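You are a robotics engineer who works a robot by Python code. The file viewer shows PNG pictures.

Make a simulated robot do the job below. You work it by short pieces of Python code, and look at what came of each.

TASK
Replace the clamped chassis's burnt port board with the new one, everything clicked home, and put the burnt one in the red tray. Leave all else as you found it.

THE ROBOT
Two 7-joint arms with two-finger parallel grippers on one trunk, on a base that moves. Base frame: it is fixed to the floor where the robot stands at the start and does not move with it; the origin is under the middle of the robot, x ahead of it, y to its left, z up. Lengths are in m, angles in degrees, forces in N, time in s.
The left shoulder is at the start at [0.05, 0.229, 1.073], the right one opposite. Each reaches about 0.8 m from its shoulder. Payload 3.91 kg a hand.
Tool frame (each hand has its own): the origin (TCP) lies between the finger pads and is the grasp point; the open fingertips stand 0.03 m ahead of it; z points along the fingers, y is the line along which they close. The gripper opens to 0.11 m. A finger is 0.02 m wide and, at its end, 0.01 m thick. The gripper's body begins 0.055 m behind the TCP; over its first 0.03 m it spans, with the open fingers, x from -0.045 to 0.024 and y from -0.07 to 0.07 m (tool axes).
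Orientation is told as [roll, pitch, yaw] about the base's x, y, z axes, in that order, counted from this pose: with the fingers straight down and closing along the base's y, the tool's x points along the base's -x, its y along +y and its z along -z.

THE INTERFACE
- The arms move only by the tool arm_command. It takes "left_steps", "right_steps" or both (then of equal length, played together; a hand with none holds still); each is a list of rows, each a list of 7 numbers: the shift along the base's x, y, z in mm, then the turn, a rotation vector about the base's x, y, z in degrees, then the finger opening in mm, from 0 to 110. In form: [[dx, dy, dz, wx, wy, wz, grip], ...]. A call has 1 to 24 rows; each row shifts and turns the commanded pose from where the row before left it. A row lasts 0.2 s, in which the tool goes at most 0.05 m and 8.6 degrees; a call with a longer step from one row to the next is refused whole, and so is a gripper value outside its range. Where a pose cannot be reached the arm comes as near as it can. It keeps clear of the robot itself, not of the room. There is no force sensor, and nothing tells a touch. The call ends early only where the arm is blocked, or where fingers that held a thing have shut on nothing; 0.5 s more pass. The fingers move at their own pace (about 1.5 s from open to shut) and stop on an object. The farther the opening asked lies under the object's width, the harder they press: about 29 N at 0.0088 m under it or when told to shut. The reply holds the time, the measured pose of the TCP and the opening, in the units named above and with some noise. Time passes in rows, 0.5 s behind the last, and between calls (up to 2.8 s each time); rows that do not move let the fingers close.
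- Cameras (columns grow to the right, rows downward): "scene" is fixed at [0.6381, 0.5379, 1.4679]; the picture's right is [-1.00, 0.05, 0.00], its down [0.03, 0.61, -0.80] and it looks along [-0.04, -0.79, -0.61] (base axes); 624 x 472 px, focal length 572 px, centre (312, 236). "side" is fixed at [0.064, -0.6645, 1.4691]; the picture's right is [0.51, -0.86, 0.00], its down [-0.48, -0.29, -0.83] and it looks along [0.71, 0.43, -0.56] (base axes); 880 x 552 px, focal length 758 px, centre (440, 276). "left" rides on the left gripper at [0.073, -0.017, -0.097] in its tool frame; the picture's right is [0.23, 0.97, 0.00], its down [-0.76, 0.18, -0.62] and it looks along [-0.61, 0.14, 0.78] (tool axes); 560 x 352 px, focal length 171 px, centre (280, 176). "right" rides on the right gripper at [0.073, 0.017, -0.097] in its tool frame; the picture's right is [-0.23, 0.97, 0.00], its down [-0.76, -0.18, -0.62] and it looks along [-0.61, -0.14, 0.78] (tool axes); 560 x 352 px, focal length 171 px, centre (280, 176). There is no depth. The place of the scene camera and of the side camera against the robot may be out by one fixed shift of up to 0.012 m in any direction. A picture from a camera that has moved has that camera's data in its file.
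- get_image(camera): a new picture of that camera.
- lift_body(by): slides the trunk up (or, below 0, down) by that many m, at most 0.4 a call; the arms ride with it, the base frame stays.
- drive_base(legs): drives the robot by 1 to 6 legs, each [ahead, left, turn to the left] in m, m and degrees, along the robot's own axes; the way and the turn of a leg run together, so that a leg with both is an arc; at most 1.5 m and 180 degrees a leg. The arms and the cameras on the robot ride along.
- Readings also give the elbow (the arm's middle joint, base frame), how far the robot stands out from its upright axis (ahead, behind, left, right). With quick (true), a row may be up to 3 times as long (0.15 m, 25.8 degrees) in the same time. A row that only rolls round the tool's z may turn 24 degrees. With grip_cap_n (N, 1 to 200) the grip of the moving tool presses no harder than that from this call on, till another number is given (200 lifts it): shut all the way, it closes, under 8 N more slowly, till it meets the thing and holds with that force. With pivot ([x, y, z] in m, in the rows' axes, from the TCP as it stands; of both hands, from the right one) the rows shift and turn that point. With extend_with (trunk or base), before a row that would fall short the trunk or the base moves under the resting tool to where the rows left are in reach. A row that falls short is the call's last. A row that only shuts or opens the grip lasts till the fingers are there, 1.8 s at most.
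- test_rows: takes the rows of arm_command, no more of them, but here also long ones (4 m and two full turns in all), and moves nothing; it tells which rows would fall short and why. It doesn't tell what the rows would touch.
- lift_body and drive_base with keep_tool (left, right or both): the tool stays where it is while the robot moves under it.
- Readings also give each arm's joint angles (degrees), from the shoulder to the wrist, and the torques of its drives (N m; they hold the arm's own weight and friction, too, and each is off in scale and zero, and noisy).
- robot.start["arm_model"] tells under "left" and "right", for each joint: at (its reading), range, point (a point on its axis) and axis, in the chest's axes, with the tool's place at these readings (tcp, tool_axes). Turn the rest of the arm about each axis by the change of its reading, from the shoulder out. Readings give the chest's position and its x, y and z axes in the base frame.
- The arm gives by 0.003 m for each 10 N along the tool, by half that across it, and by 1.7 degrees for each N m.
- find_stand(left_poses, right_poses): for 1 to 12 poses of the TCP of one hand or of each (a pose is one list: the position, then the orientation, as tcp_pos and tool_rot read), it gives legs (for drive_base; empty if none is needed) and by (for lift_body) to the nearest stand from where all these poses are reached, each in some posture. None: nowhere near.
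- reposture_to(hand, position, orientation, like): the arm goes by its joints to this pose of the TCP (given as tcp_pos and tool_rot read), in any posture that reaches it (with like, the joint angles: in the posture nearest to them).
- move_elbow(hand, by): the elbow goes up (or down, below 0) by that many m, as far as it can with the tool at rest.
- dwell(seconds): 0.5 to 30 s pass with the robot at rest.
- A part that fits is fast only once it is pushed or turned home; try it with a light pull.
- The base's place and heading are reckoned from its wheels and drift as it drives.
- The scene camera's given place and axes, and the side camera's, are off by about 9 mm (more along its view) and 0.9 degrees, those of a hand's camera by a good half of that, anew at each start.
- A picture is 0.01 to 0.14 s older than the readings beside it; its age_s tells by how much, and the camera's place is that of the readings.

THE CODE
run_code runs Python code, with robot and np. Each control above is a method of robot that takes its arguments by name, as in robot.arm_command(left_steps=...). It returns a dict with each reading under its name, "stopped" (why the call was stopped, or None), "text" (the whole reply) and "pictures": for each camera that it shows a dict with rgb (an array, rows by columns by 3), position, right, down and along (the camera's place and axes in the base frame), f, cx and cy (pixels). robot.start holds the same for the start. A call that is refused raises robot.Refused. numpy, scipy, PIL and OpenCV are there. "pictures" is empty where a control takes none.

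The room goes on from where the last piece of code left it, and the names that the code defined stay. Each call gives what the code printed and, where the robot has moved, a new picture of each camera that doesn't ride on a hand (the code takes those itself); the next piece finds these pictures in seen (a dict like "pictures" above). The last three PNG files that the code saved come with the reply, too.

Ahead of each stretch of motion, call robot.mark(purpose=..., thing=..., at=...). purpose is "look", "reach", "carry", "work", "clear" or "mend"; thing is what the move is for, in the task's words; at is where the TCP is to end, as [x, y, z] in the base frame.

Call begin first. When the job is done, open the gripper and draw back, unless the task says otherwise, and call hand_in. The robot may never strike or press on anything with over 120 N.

Request:
begin()

```text
The code runs in /workdir/runs/start0.
clock: 0.0
left_tcp_pos: [0.4782, 0.0412, 1.1115]
left_tool_rot: [0.1, 0.2, 0.0]
left_gripper_width: 0.1097
left_joint angles: [112.0, 13.2, -80.1, 70.8, -73.5, 110.5, -117.5]
left_joint torques: [12.71, 1.41, 5.21, -1.44, 0.06, -0.18, 0.14]
left_elbow: [0.3353, 0.2803, 1.1903]
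right_tcp_pos: [0.3009, -0.2885, 1.1037]
right_tool_rot: [0.0, 0.1, -0.1]
right_gripper_width: 0.11
right_joint angles: [-4.5, 121.6, 36.8, 120.1, -47.1, 97.0, -135.1]
right_joint torques: [5.26, 6.51, 3.59, -5.47, 0.01, 0.02, 0.0]
right_elbow: [0.0811, -0.4858, 1.2445]
trunk travel left (down, up): [-0.293, 0.21]
robot x, y, heading: [0.0052, -0.0014, 0.0]
stands out: [0.525, 0.295, 0.348, 0.561]
chest position: [-0.0001, 0.0002, 1.0745]
chest axes: [[1.0, 0.0, 0.0], [0.0, 1.0, 0.0], [0.0, 0.0, 1.0]]
at 0 s; pictures: scene, side
```

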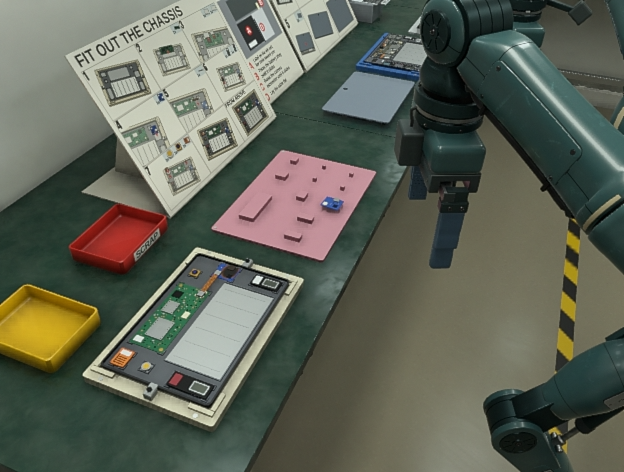

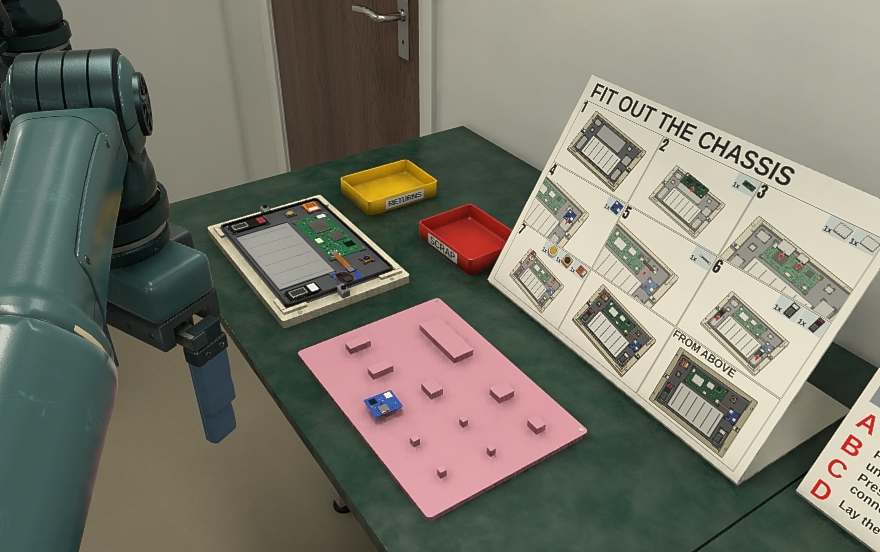

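```python
from PIL import Image
import cv2, json
print(robot.start.keys())
def save(im,name,box=None,s=4):
    if box: im=im[box[1]:box[3],box[0]:box[2]]
    im=cv2.resize(np.ascontiguousarray(im).astype(np.uint8),None,fx=s,fy=s,interpolation=cv2.INTER_CUBIC)
    Image.fromarray(im).save(name)
def pic(c):
    r=robot.get_image(camera=c)
    return r['pictures'][c]
def avg(c,n=8):
    ps=[pic(c) for i in range(n)]
    p=dict(ps[-1]); p['rgb']=np.mean([q['rgb'].astype(float) for q in ps],0).clip(0,255).round().astype(np.uint8)
    for k in ['position','right','down','along']:
        p[k]=np.mean([q[k] for q in ps],0)
    return p
r=robot.get_image(camera='scene'); print(r['text'])
sc=avg('scene'); sd=avg('side')
print({k:v for k,v in sc.items() if k!='rgb'})
save(sc['rgb'],'a.png',(70,230,320,440),4)
save(sd['rgb'],'b.png',(200,180,420,340),5)
save(sd['rgb'],'c.png',(480,60,880,552),2.5)
print(robot.start['arm_model'])
```

```text
dict_keys(['stopped', 'text', 'clock', 'left_tcp_pos', 'left_tool_rot', 'left_gripper_width', 'left_joint angles', 'left_joint torques', 'left_elbow', 'right_tcp_pos', 'right_tool_rot', 'right_gripper_width', 'right_joint angles', 'right_joint torques', 'right_elbow', 'trunk travel left (down, up)', 'robot x, y, heading', 'stands out', 'chest position', 'chest axes', 'pictures', 'arm_model'])
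taken
{'position': array([0.6381, 0.5379, 1.4679]), 'right': array([-0.999 ,  0.0457,  0.    ]), 'down': array([ 0.0277,  0.6052, -0.7956]), 'along': array([-0.0363, -0.7948, -0.6058]), 'f': 572.4, 'cx': 312.0, 'cy': 236.0, 'age_s': 0.026}
{'left': {'at': [112.01, 13.18, -80.07, 70.78, -73.54, 110.51, -117.5], 'range': [[-66.0, 170.0], [-23.0, 147.0], [-147.0, 147.0], [2.0, 144.0], [-164.0, 164.0], [-115.0, 115.0], [-172.0, 172.0]], 'point': [[0.05, 0.1646, 0.0], [0.05, 0.229, 0.0], [0.134, 0.2502, 0.0339], [0.3327, 0.2805, 0.118], [0.3904, 0.2114, 0.1569], [0.4787, 0.042, 0.2284], [0.4786, 0.0419, 0.1734]], 'axis': [[0.0, -1.0, 0.0], [-0.3747, 0.0, 0.9271], [-0.9027, -0.228, -0.3648], [0.4055, -0.1679, -0.8985], [-0.4328, 0.8305, -0.3505], [0.887, 0.4618, -0.0012], [0.001, 0.0007, 1.0]], 'slides': [False, False, False, False, False, False, False], 'tcp': [0.4785, 0.0418, 0.0384], 'tool_axes': [[-1.0, 0.0, 0.001], [0.0, 1.0, -0.0007], [-0.001, -0.0007, -1.0]]}, 'right': {'at': [-4.52, 121.6, 36.78, 120.14, -47.13, 97.0, -135.15], 'range': [[-66.0, 170.0], [-23.0, 147.0], [-147.0, 147.0], [2.0, 144.0], [-164.0, 164.0], [-115.0, 115.0], [-172.0, 172.0]], 'point': [[0.05, -0.1646, 0.0], [0.05, -0.229, 0.0], [0.0538, -0.3082, 0.0486], [0.0796, -0.4867, 0.1709], [0.1563, -0.4312, 0.1962], [0.3001, -0.2886, 0.2212], [0.3001, -0.2886, 0.1662]], 'axis': [[0.0, -1.0, 0.0], [-0.9969, 0.0, 0.0788], [0.0413, -0.8517, 0.5224], [-0.5432, 0.4197, 0.7272], [0.7045, 0.699, 0.1228], [-0.7043, 0.7099, -0.0002], [0.0008, 0.0005, -1.0]], 'slides': [False, False, False, False, False, False, False], 'tcp': [0.3002, -0.2885, 0.0312], 'tool_axes': [[-1.0, 0.0014, -0.0008], [0.0014, 1.0, 0.0005], [0.0008, 0.0005, -1.0]]}}
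at 0 s; pictures: a.png, b.png, c.png
```

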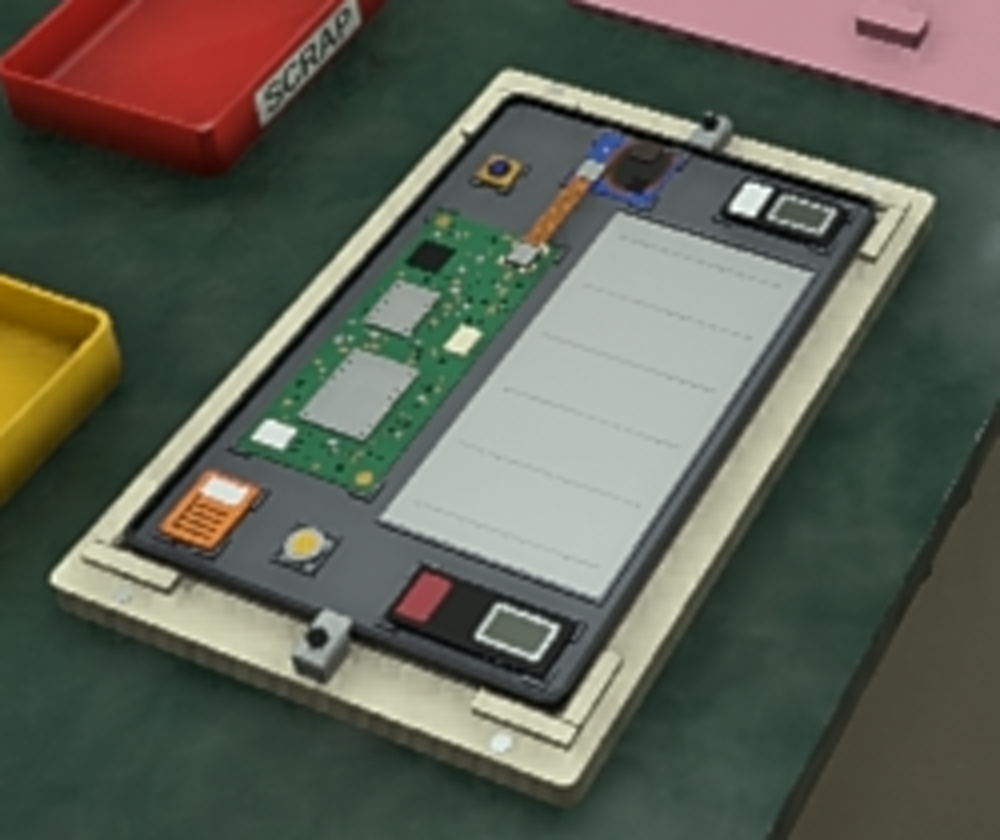

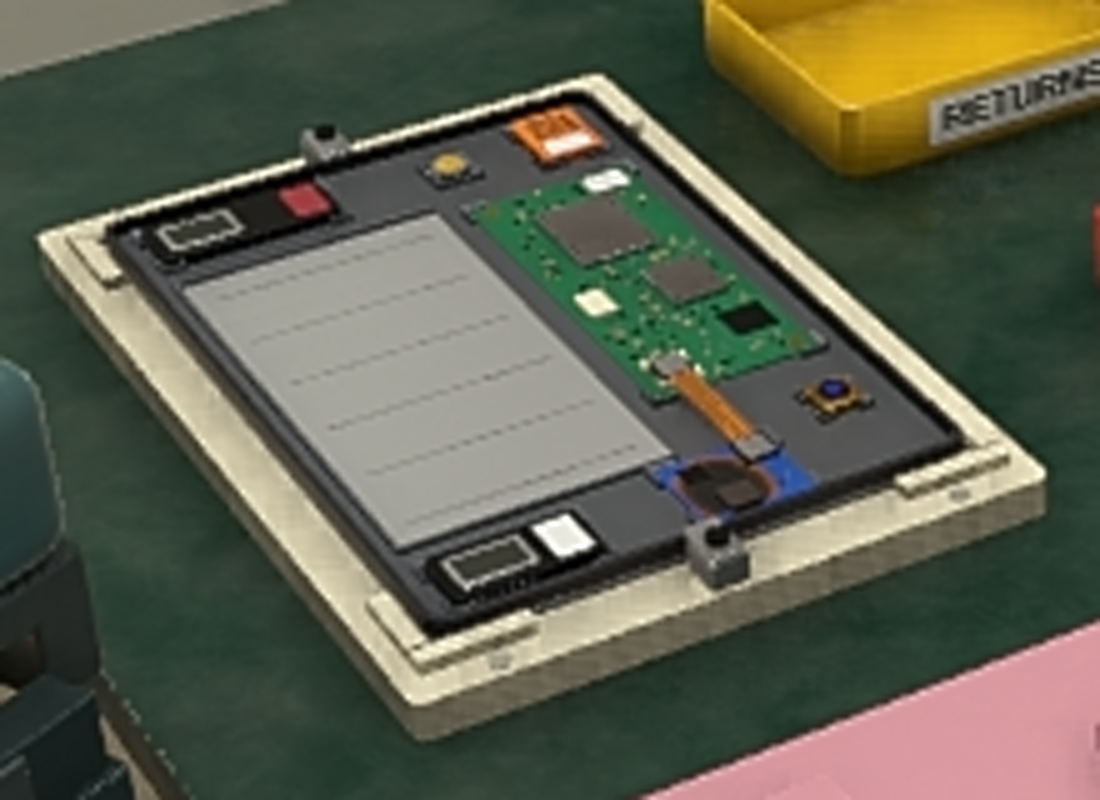

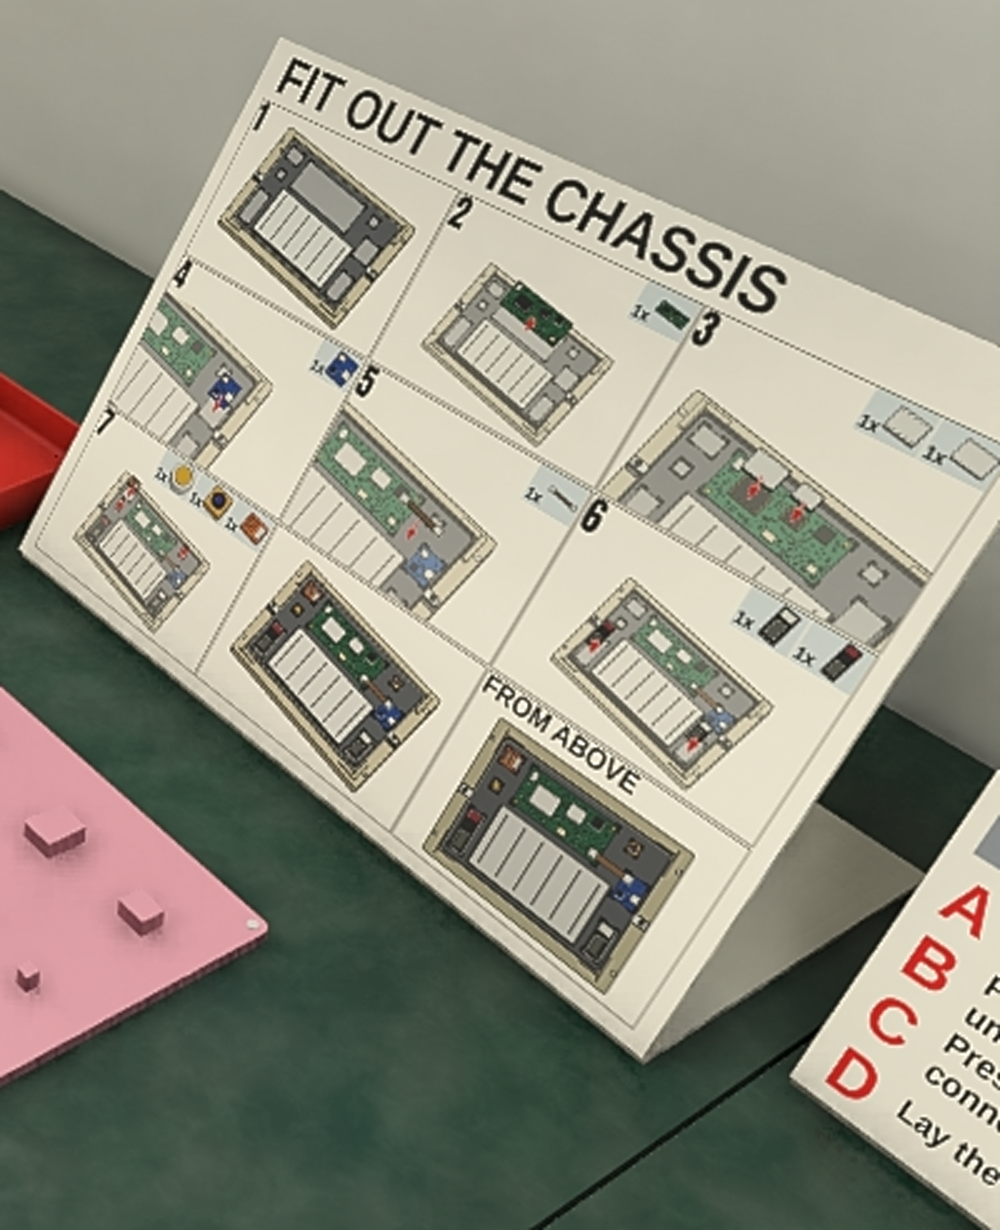

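```python
save(sc['rgb'],'a.png',(60,0,380,220),4)
save(sd['rgb'],'b.png',(290,290,600,530),4)
L=avg('left'); R=avg('right')
save(np.vstack([L['rgb'],R['rgb']]),'c.png',None,2)
```

```text
at 0 s; pictures: a.png, b.png, c.png
```

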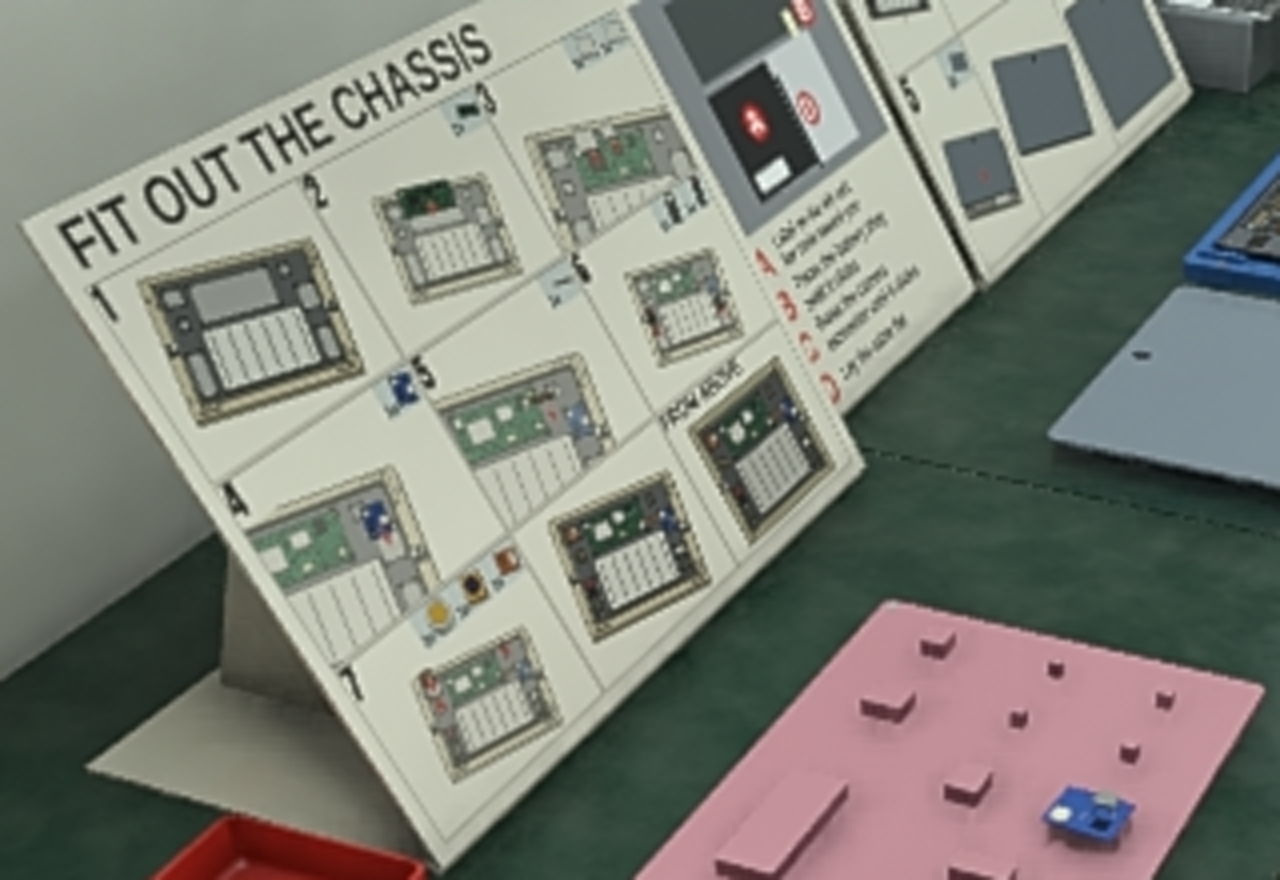

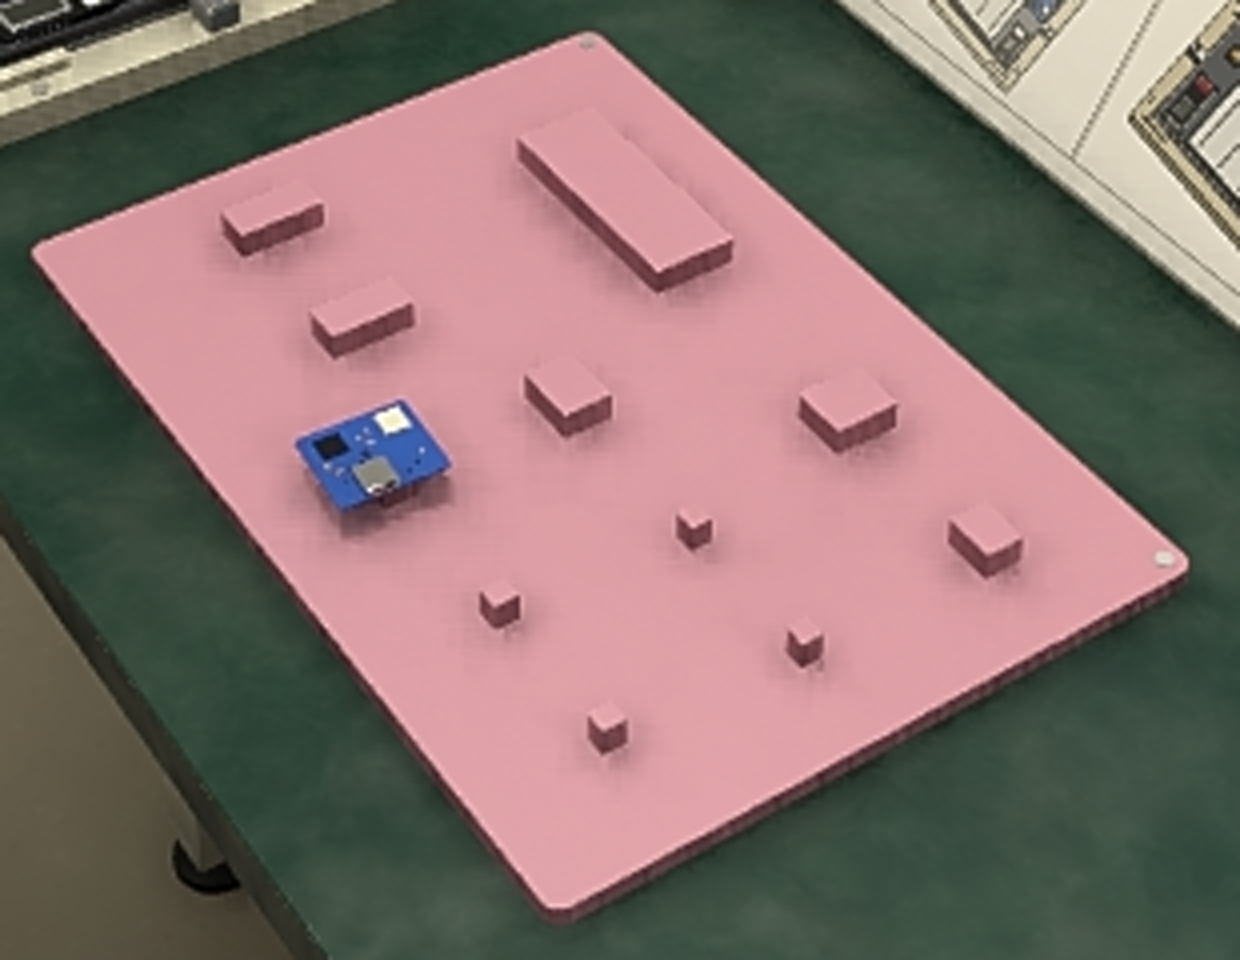

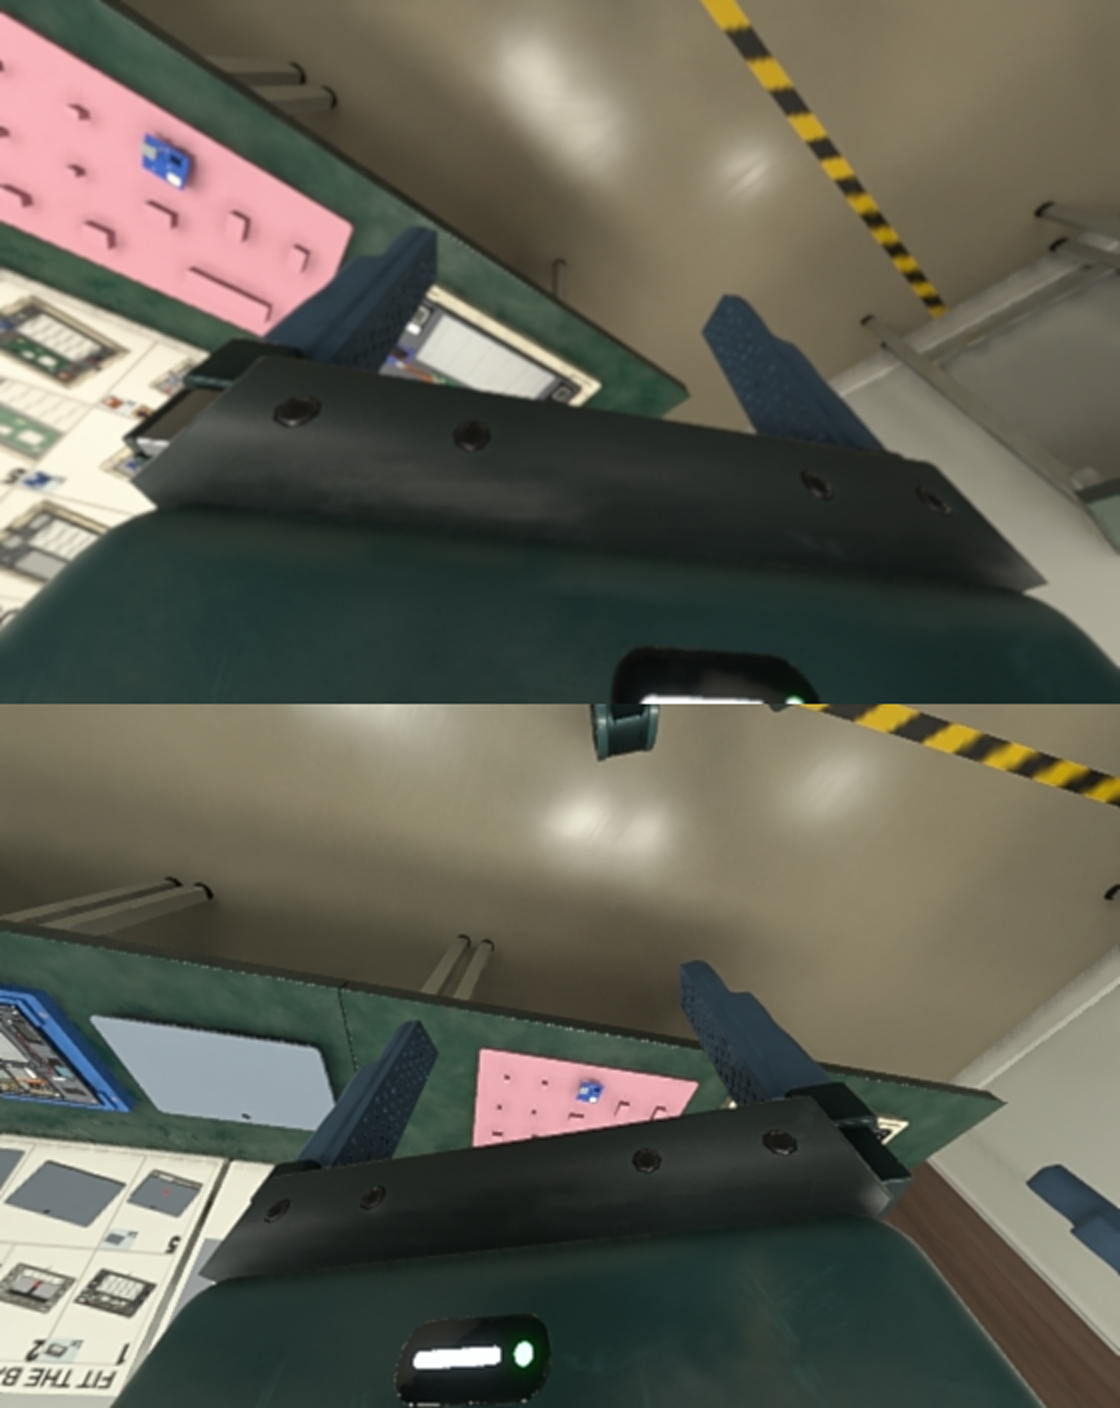

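```python
def ray(p,uv):
    d=np.array(p['along'])+np.array(p['right'])*(uv[0]-p['cx'])/p['f']+np.array(p['down'])*(uv[1]-p['cy'])/p['f']
    return np.array(p['position']),d/np.linalg.norm(d)
def tri(obs):
    A=np.zeros((3,3));b=np.zeros(3);rs=[]
    for p,uv in obs:
        o,d=ray(p,uv);M=np.eye(3)-np.outer(d,d);A+=M;b+=M@o;rs.append((o,M))
    X=np.linalg.solve(A,b)
    return X,[np.linalg.norm(M@(X-o)) for o,M in rs]
def proj(p,X):
    d=np.array(X)-p['position']
    z=d@p['along']
    return np.stack([p['cx']+p['f']*(d@p['right'])/z,p['cy']+p['f']*(d@p['down'])/z],-1)
def onz(p,uv,z):
    o,d=ray(p,uv);return o+d*(z-o[2])/d[2]
np.set_printoptions(precision=4,suppress=True,linewidth=150)
A=lambda u,v:(70+u/4,230+v/4)   # scene crop 1
B=lambda u,v:(200+u/5,180+v/5)
A2=lambda u,v:(60+u/4,v/4)
B2=lambda u,v:(290+u/4,290+v/4)
pts={'cam':(A(499,167),B(833,388)),'coin':(A(305,543),B(449,163)),'plugM':(A(524,254),B(673,365)),'plugP':(A(591,170),B(757,442)),
'white':(A(750,200),B(561,535)),'red':(A(424,596),B(306,201)),'clampR':(A(709,121),B(718,534)),'clampL':(A(316,636),B(324,132)),
'conn':(A(463,340),B(595,301)),'conn2':(A(272,434),B(604,179)),'chip':(A(430,255),B(746,317)),
'newconn':(A2(1060,814),B2(392,419)),'newusb':(A2(1105,799),B2(376,472)),'newchip':(A2(1101,822),B2(331,444)),
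'matA':(A2(1266,686),B2(555,915)),'matB':(A2(888,598),B2(1192,560))}
for k,(a,b) in pts.items():
    X,e=tri([(sc,a),(sd,b)]);print(k,X,np.round(e,4))
def crop(p,box,s,grid=10):
    im=p['rgb'] if isinstance(p,dict) else p
    im=cv2.resize(np.ascontiguousarray(im[box[1]:box[3],box[0]:box[2]]),None,fx=s,fy=s,interpolation=cv2.INTER_CUBIC)
    if grid:
        for u in range((box[0]//grid+1)*grid,box[2],grid):
            x=int((u-box[0])*s);cv2.line(im,(x,0),(x,8),(255,255,0),1);cv2.putText(im,str(u),(x-12,20),0,0.4,(255,255,0),1)
        for v in range((box[1]//grid+1)*grid,box[3],grid):
            y=int((v-box[1])*s);cv2.line(im,(0,y),(8,y),(255,255,0),1);cv2.putText(im,str(v),(10,y+4),0,0.4,(255,255,0),1)
    return im
def out(im,n): Image.fromarray(im).save(n)
sc=avg('scene',30);sd=avg('side',30)
out(crop(sc,(185,250,265,305),14),'a.png');out(crop(sd,(315,238,385,302),14),'b.png')
out(np.hstack([crop(sc,(312,185,352,225),14),crop(sd,(358,385,408,425),14)]),'c.png')
```

```text
cam [ 0.7816 -0.1192  0.9028] [0.0035 0.0035]
coin [0.8234 0.0565 0.9026] [0.0013 0.0013]
plugM [ 0.7681 -0.0729  0.9019] [0.0025 0.0025]
plugP [ 0.7478 -0.1173  0.9024] [0.0027 0.0027]
white [ 0.6872 -0.0986  0.9012] [0.0033 0.0033]
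red [0.7833 0.0786 0.9021] [0.0011 0.0011]
clampR [ 0.7035 -0.1385  0.9063] [0.0036 0.0036]
clampL [0.8121 0.0963 0.9073] [0.0011 0.0011]
conn [ 0.7849 -0.0314  0.9011] [0.0022 0.0022]
conn2 [0.8419 0.0103 0.9021] [0.0022 0.0022]
chip [ 0.8015 -0.074   0.9011] [0.0031 0.0031]
newconn [ 0.5724 -0.2988  0.8976] [0.0054 0.0054]
newusb [ 0.5517 -0.3077  0.899 ] [0.0054 0.0054]
newchip [ 0.5549 -0.2907  0.8984] [0.0054 0.0054]
matA [ 0.4623 -0.4203  0.8871] [0.0067 0.0067]
matB [ 0.6461 -0.5061  0.8908] [0.0084 0.0084]
at 0 s; pictures: a.png, b.png, c.png
```

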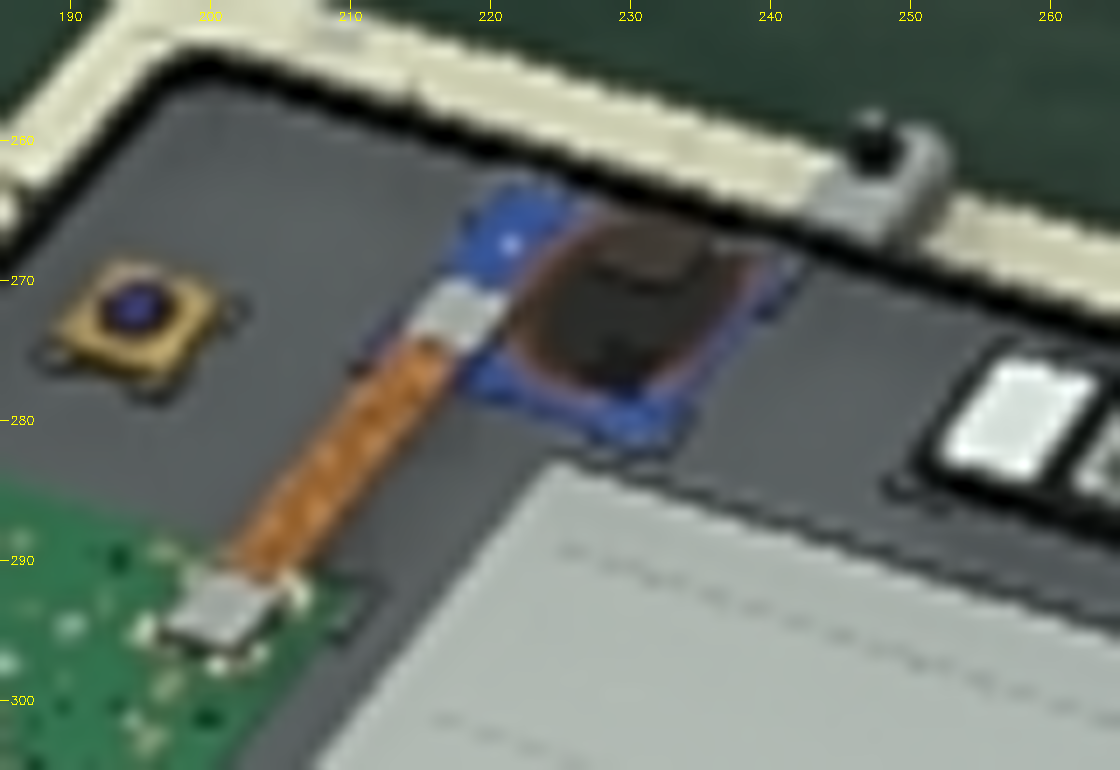

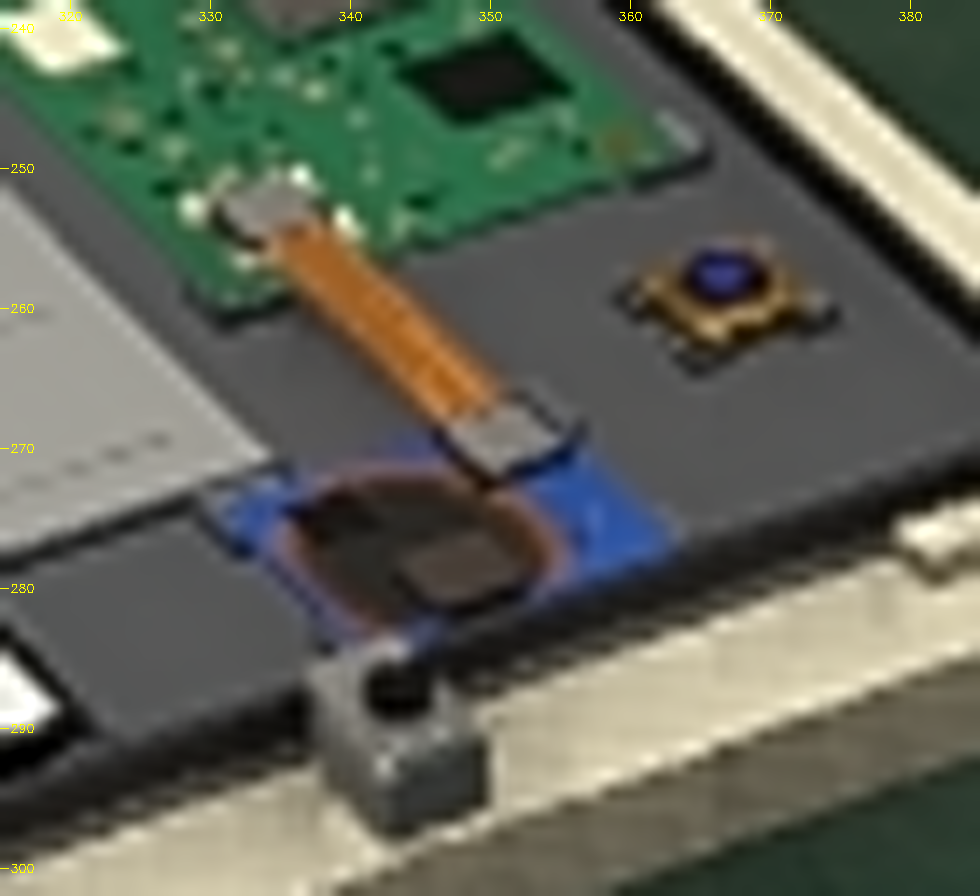

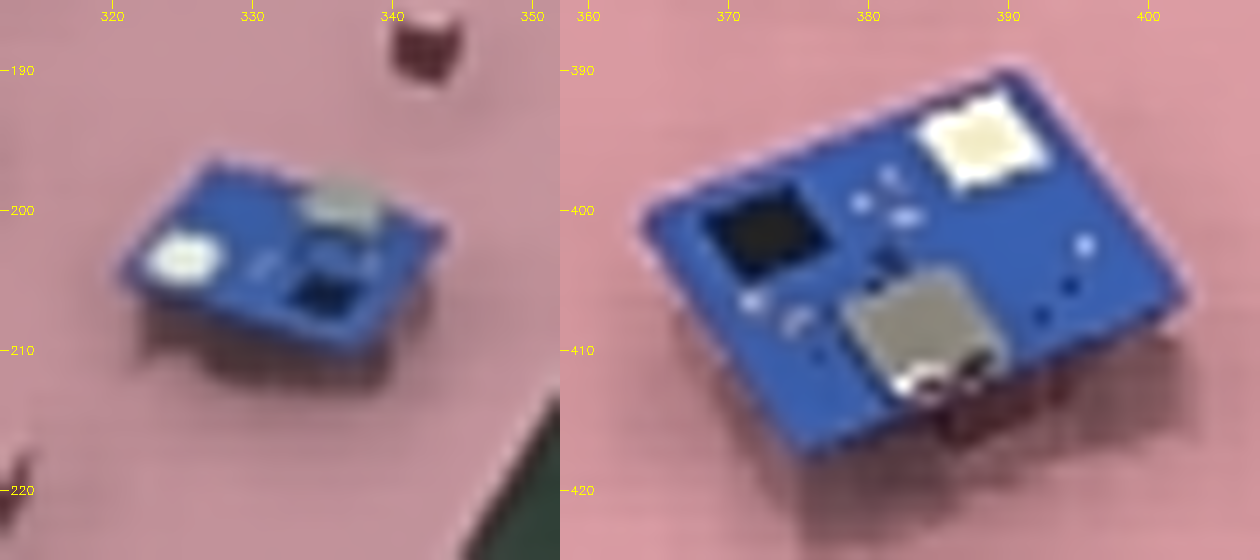

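```python
from scipy.spatial.transform import Rotation as Ro
from scipy.optimize import least_squares
sc0,sd0,L0,R0=sc,sd,avg('left',30),avg('right',30)
S0=robot.start
th=np.radians(-24.8); N=np.array([np.cos(th),np.sin(th),0]); T=np.array([-np.sin(th),np.cos(th),0])
nt=lambda X:np.array([X@N,X@T,X[2]])
for k,uv in {'edge1':(248,466),'edge2':(400,180),'edge3':(320,332)}.items(): X=onz(sc,uv,0.882);print(k,X,nt(X))
for k,uv in {'edge1':(378,550),'edge2':(225,322)}.items(): X=onz(sd,uv,0.882);print(k,X,nt(X))
for k,uv in {'wheel':(312,22),'legs':(237,119),'legs2':(95,92)}.items(): X=onz(R0,uv,0.0);print(k,X,nt(X))
for k,uv in {'legs':(150,37),'legs_':(165,48),'legs2':(280,131)}.items(): X=onz(L0,uv,0.0);print(k,X,nt(X))
out(crop(sc,(55,150,200,285),7),'a.png');out(crop(sd,(400,180,540,300),7),'b.png')
out(np.hstack([crop(sc,(390,150,500,280),6),crop(sd,(160,320,270,450),6)]),'c.png')
```

```text
edge1 [0.6929 0.1854 0.882 ] [0.5512 0.459  0.882 ]
edge2 [ 0.4244 -0.402   0.882 ] [ 0.5539 -0.1869  0.882 ]
edge3 [ 0.6019 -0.0111  0.882 ] [0.5511 0.2424 0.882 ]
edge1 [ 0.4056 -0.3953  0.882 ] [ 0.534  -0.1887  0.882 ]
edge2 [ 0.585  -0.0341  0.882 ] [0.5453 0.2145 0.882 ]
wheel [ 0.1957 -0.0915  0.    ] [ 0.216  -0.0009  0.    ]
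legs [ 0.5872 -0.6692  0.    ] [ 0.8137 -0.3612  0.    ]
legs2 [ 0.2122 -1.4953  0.    ] [ 0.8198 -1.2684  0.    ]
legs [ 0.5544 -0.6751  0.    ] [ 0.7865 -0.3803  0.    ]
legs_ [ 0.5873 -0.6036  0.    ] [ 0.7863 -0.3016  0.    ]
legs2 [0.9219 0.1441 0.    ] [0.7764 0.5175 0.    ]
at 0 s; pictures: a.png, b.png, c.png
```

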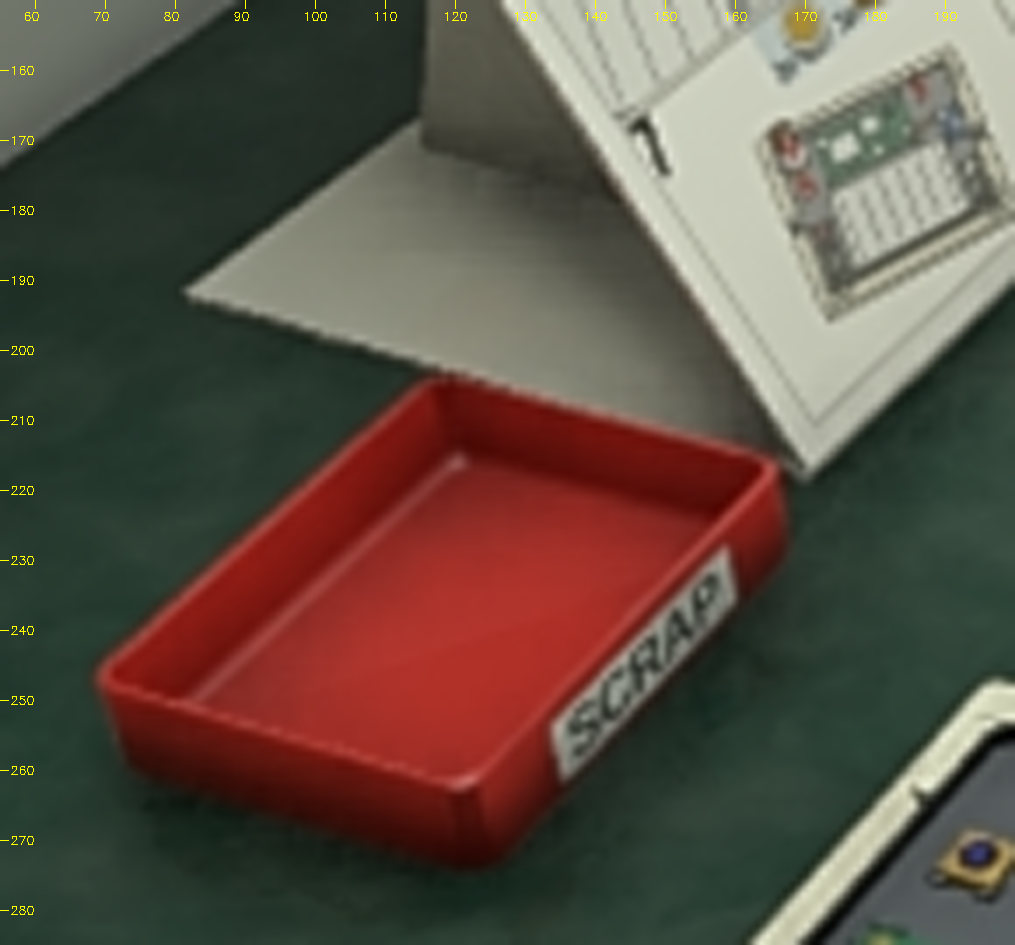

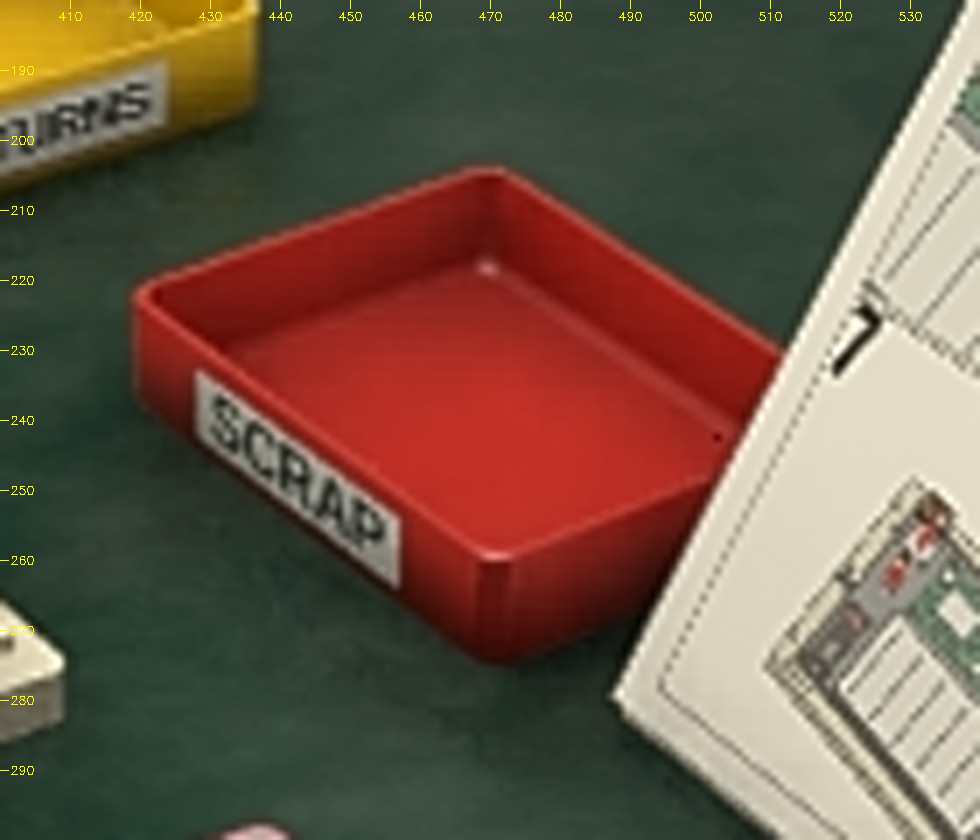

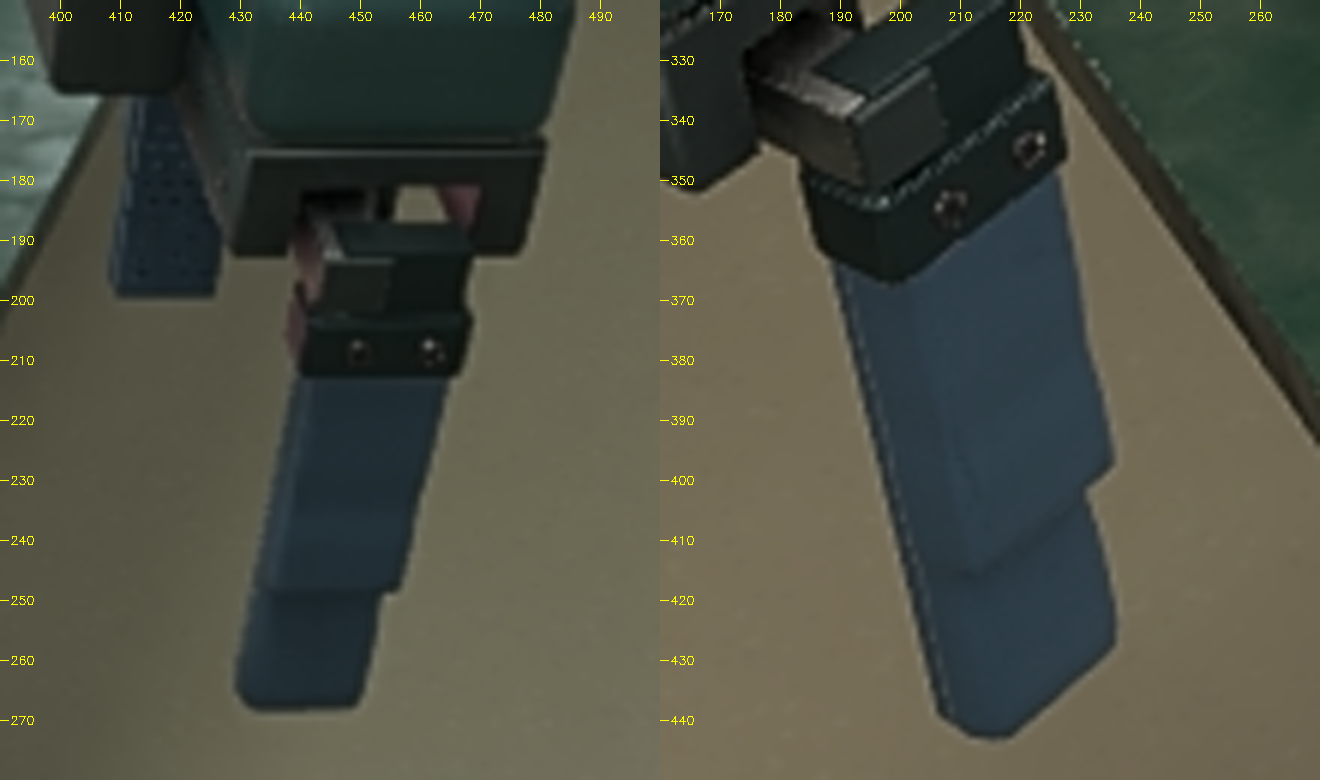

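```python
for k,(a,b) in {'nearL':((121.5,262.5),(419.5,222)),'nearR':((165.5,216.5),(470.5,259.5)),'farL':((69,247),(469.5,204)),'sheetBL':((170,218.5),(487,280)),'sheetTL':((65,54.5),(592,74.5))}.items():
    X,e=tri([(sc,a),(sd,b)]);print(k,X,nt(X),np.round(e,4))
AM=robot.start['arm_model']
def fk(h,q):
    m=AM[h];Rm=np.eye(3);t=np.zeros(3);pts=[]
    for i in range(7):
        p=np.array(m['point'][i]);a=np.array(m['axis'][i]);a=a/np.linalg.norm(a)
        pts.append(Rm@p+t)
        Ri=Ro.from_rotvec(a*np.radians(q[i]-m['at'][i])).as_matrix()
        t=t+Rm@(p-Ri@p);Rm=Rm@Ri
    return Rm@np.array(m['tcp'])+t,Rm@np.array(m['tool_axes']).T,pts
Rdown=np.diag([-1.,1,-1])
def Rof(rpy): return Ro.from_euler('xyz',rpy,degrees=True).as_matrix()@Rdown
def rpyof(R): return Ro.from_matrix(R@Rdown).as_euler('xyz',degrees=True)
def Rz(a): return Ro.from_euler('z',a,degrees=True).as_matrix()
def ik(h,p,R,q0,w=2e-5):
    rg=np.array(AM[h]['range']);q0=np.clip(q0,rg[:,0]+.5,rg[:,1]-.5)
    def f(q):
        P,Rr,_=fk(h,q)
        return np.r_[P-p,0.2*Ro.from_matrix(Rr@R.T).as_rotvec(),w*(q-q0),2e-4*np.maximum(0,10-np.minimum(q-rg[:,0],rg[:,1]-q))]
    s=least_squares(f,q0,bounds=(rg[:,0],rg[:,1]),x_scale=30,max_nfev=40)
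    return s.x,np.linalg.norm(s.fun[:6])
def sim(h,stand,zc,poses):
    q=np.array(AM[h]['at']);Rb=Rz(stand[2]);c=np.array([stand[0],stand[1],zc])
    for name,p,yaw in poses:
        P0,R0_,_=fk(h,q);P1=Rb.T@(np.array(p)-c);R1=Rb.T@Rof([0,0,yaw])
        rv=Ro.from_matrix(R1@R0_.T).as_rotvec()
        for s in np.linspace(0,1,5)[1:]:
            q,e=ik(h,P0+(P1-P0)*s,Ro.from_rotvec(rv*s).as_matrix()@R0_,q)
        print(h,name,q.round(0),round(e,4),'elbow nt',nt(Rb@fk(h,q)[2][3]+c).round(2))
for n_,t_,hd in [(0.29,0.24,-24.8),(0.29,0.18,-10)]:
    b=n_*N+t_*T;st=(b[0],b[1],hd);print(st)
    for y in (65.2,-114.8):
        sim('left',st,1.0745,[('flex',(0.758,-0.095,0.93),y),('park',0.70*N+0.45*T+[0,0,1.02],y)])
        sim('right',st,1.0745,[('old',(0.733,-0.122,0.93),y),('tray',0.885*N+0.21*T+[0,0,0.92],y),('new',(0.561,-0.301,0.925),y)])
```

```text
nearL [ 0.8928 -0.1365  0.9105] [0.8677 0.2506 0.9105] [0.0034 0.0034]
nearR [ 0.8435 -0.2515  0.9109] [0.8712 0.1255 0.9109] [0.0052 0.0052]
farL [ 0.9801 -0.1738  0.9123] [0.9626 0.2533 0.9123] [0.005 0.005]
sheetBL [ 0.8433 -0.2786  0.8869] [0.8824 0.1008 0.8869] [0.0058 0.0058]
sheetTL [ 0.9758 -0.3477  1.1507] [1.0316 0.0937 1.1507] [0.0063 0.0063]
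(np.float64(0.363923968561626), np.float64(0.09622549093850673), -24.8)
left flex [101.  13. -95.  91. -80.  87. -13.] 0.0 elbow nt [0.64 0.52 1.13]
left park [110.  51. -90. 109. -72. 101. -30.] 0.0 elbow nt [0.54 0.7  1.15]
right old [ -66.  147.   72.  121.  -87.   68. -172.] 0.0757 elbow nt [ 0.59 -0.14  1.18]
right tray [ -66.  147.   62.  108. -102.   49. -172.] 0.1561 elbow nt [ 0.59 -0.14  1.18]
right new [ -24.  147.    9.  144. -104.   36. -172.] 0.0855 elbow nt [ 0.47 -0.16  1.31]
left flex [  97.   14.  -90.  101.  -90.   90. -172.] 0.0527 elbow nt [0.64 0.52 1.11]
left park [  91.   44.  -64.  120.  -80.  115. -172.] 0.0919 elbow nt [0.58 0.67 1.09]
right old [-66. 147.  71. 111. -74.  69. -17.] 0.0484 elbow nt [ 0.59 -0.14  1.18]
right tray [-66. 147.  64.  94. -72.  55. -36.] 0.123 elbow nt [ 0.59 -0.14  1.18]
right new [-42. 115.  45. 128. -76.  79. -36.] 0.0 elbow nt [ 0.45 -0.27  1.17]
(np.float64(0.33875684361485536), np.float64(0.041758842226532214), -10)
left flex [100.   3. -94.  82. -80.  88. -27.] 0.0 elbow nt [0.58 0.49 1.13]
left park [108.  37. -90.  95. -75. 100. -46.] 0.0 elbow nt [0.48 0.64 1.15]
right old [ -66.  147.   71.  115.  -79.   75. -172.] 0.0298 elbow nt [ 0.68 -0.11  1.18]
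right tray [ -66.  147.   62.  101.  -92.   61. -172.] 0.107 elbow nt [ 0.68 -0.11  1.18]
right new [ -66.  109.   75.  144.  -83.   96. -172.] 0.0605 elbow nt [ 0.58 -0.28  1.12]
left flex [ 107.    6. -101.  102.  -90.   77. -172.] 0.0861 elbow nt [0.57 0.5  1.16]
left park [  92.   32.  -67.  114.  -87.  115. -172.] 0.141 elbow nt [0.51 0.63 1.09]
right old [-66. 147.  70. 110. -73.  76.  -3.] 0.0122 elbow nt [ 0.68 -0.11  1.18]
right tray [-66. 147.  61.  87. -70.  65. -29.] 0.0659 elbow nt [ 0.68 -0.11  1.18]
right new [-38.  97.  47. 141. -80.  91. -20.] 0.0001 elbow nt [ 0.52 -0.31  1.11]
at 0 s; pictures: none, as the robot has not moved
```

```python
lp=[[0.758,-0.095,0.93,0,0,65.2],list(0.70*N+0.47*T+[0,0,1.02])+[0,0,65.2]]
rp=[[0.733,-0.122,0.93,0,0,-114.8],list(0.905*N+0.205*T+[0,0,0.92])+[0,0,-114.8],[0.561,-0.301,0.925,0,0,-114.8]]
r=robot.find_stand(left_poses=[list(map(float,p)) for p in lp],right_poses=[list(map(float,p)) for p in rp]);print(r['text'])
for n_,t_,hd in [(0.33,0.30,-24.8),(0.33,0.30,-10),(0.30,0.24,0),(0.30,0.3,-5)]:
    b=n_*N+t_*T;st=(b[0],b[1],hd);print(n_,t_,st)
    y=65.2
    sim('left',st,1.0745,[('flex',(0.758,-0.095,0.93),y),('park',0.70*N+0.47*T+[0,0,1.02],y)])
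    y=-114.8
    sim('right',st,1.0745,[('old',(0.733,-0.122,0.93),y),('tray',0.905*N+0.205*T+[0,0,0.92],y),('new',(0.561,-0.301,0.925),y)])
g=lambda im:(255*(im/255.)**0.6).astype(np.uint8)
out(crop(g(sc['rgb']),(400,0,624,472),2,0),'a.png');out(crop(g(sd['rgb']),(0,0,300,552),2,0),'b.png')
print(onz(sc,(515,425),0.08))
```

```text
legs: [[0.45, 0.15, 0.0], [0.0, 0.0, -15.0]]
by: 0.0
0.33 0.3 (np.float64(0.425402192649713), np.float64(0.13391405635263415), -24.8)
left flex [102.   4. -95.  90. -78.  85.  -5.] 0.0 elbow nt [0.68 0.53 1.14]
left park [112.  48. -89. 117. -69.  98. -19.] 0.0 elbow nt [0.59 0.74 1.16]
right old [-64. 147.  69. 115. -72.  76. -14.] 0.0003 elbow nt [ 0.63 -0.08  1.19]
right tray [-66. 147.  63.  90. -71.  63. -40.] 0.0763 elbow nt [ 0.63 -0.08  1.18]
right new [-39.  94.  47. 133. -83.  94. -44.] 0.0 elbow nt [ 0.41 -0.24  1.09]
0.33 0.3 (np.float64(0.425402192649713), np.float64(0.13391405635263415), -10)
left flex [101. -15. -93.  74. -79.  88. -16.] 0.0 elbow nt [0.63 0.51 1.13]
left park [108.  28. -86. 104. -72.  98. -27.] 0.0 elbow nt [0.55 0.73 1.16]
right old [-38. 138.  39. 128. -65.  62. -13.] 0.0 elbow nt [ 0.64 -0.06  1.25]
right tray [-61. 145.  51.  83. -63.  73. -39.] 0.0001 elbow nt [ 0.71 -0.01  1.19]
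right new [-58.  64.  77. 141. -86. 111. -48.] 0.0001 elbow nt [ 0.41 -0.21  1.01]
0.3 0.24 (np.float64(0.37300174334695513), np.float64(0.09203097011404496), 0)
left flex [ 99. -19. -91.  65. -81.  90. -31.] 0.0001 elbow nt [0.56 0.48 1.12]
left park [105.  19. -86.  87. -76. 100. -45.] 0.0 elbow nt [0.48 0.66 1.15]
right old [-36. 138.  35. 126. -64.  61.  -8.] 0.0 elbow nt [ 0.66 -0.07  1.26]
right tray [-59. 141.  46.  81. -62.  73. -36.] 0.0001 elbow nt [ 0.72 -0.02  1.19]
right new [ 36. 137. -48. 144. -66.  61. -51.] 0.0063 elbow nt [ 0.43 -0.2   1.26]
0.3 0.3 (np.float64(0.3981688682937257), np.float64(0.14649761882601947), -5)
left flex [ 98. -23. -90.  60. -82.  90. -26.] 0.0022 elbow nt [0.58 0.49 1.11]
left park [104.  18. -83.  91. -76. 100. -34.] 0.0 elbow nt [0.52 0.7  1.15]
right old [-30. 137.  27. 126. -61.  58. -18.] 0.0 elbow nt [ 0.62 -0.05  1.27]
right tray [-59. 141.  45.  80. -61.  73. -43.] 0.0001 elbow nt [0.7  0.   1.19]
right new [-59.  60.  80. 138. -88. 112. -50.] 0.0001 elbow nt [ 0.41 -0.2   1.  ]
[ 0.0285 -0.387   0.08  ]
at 0 s; pictures: scene, side, a.png, b.png
```

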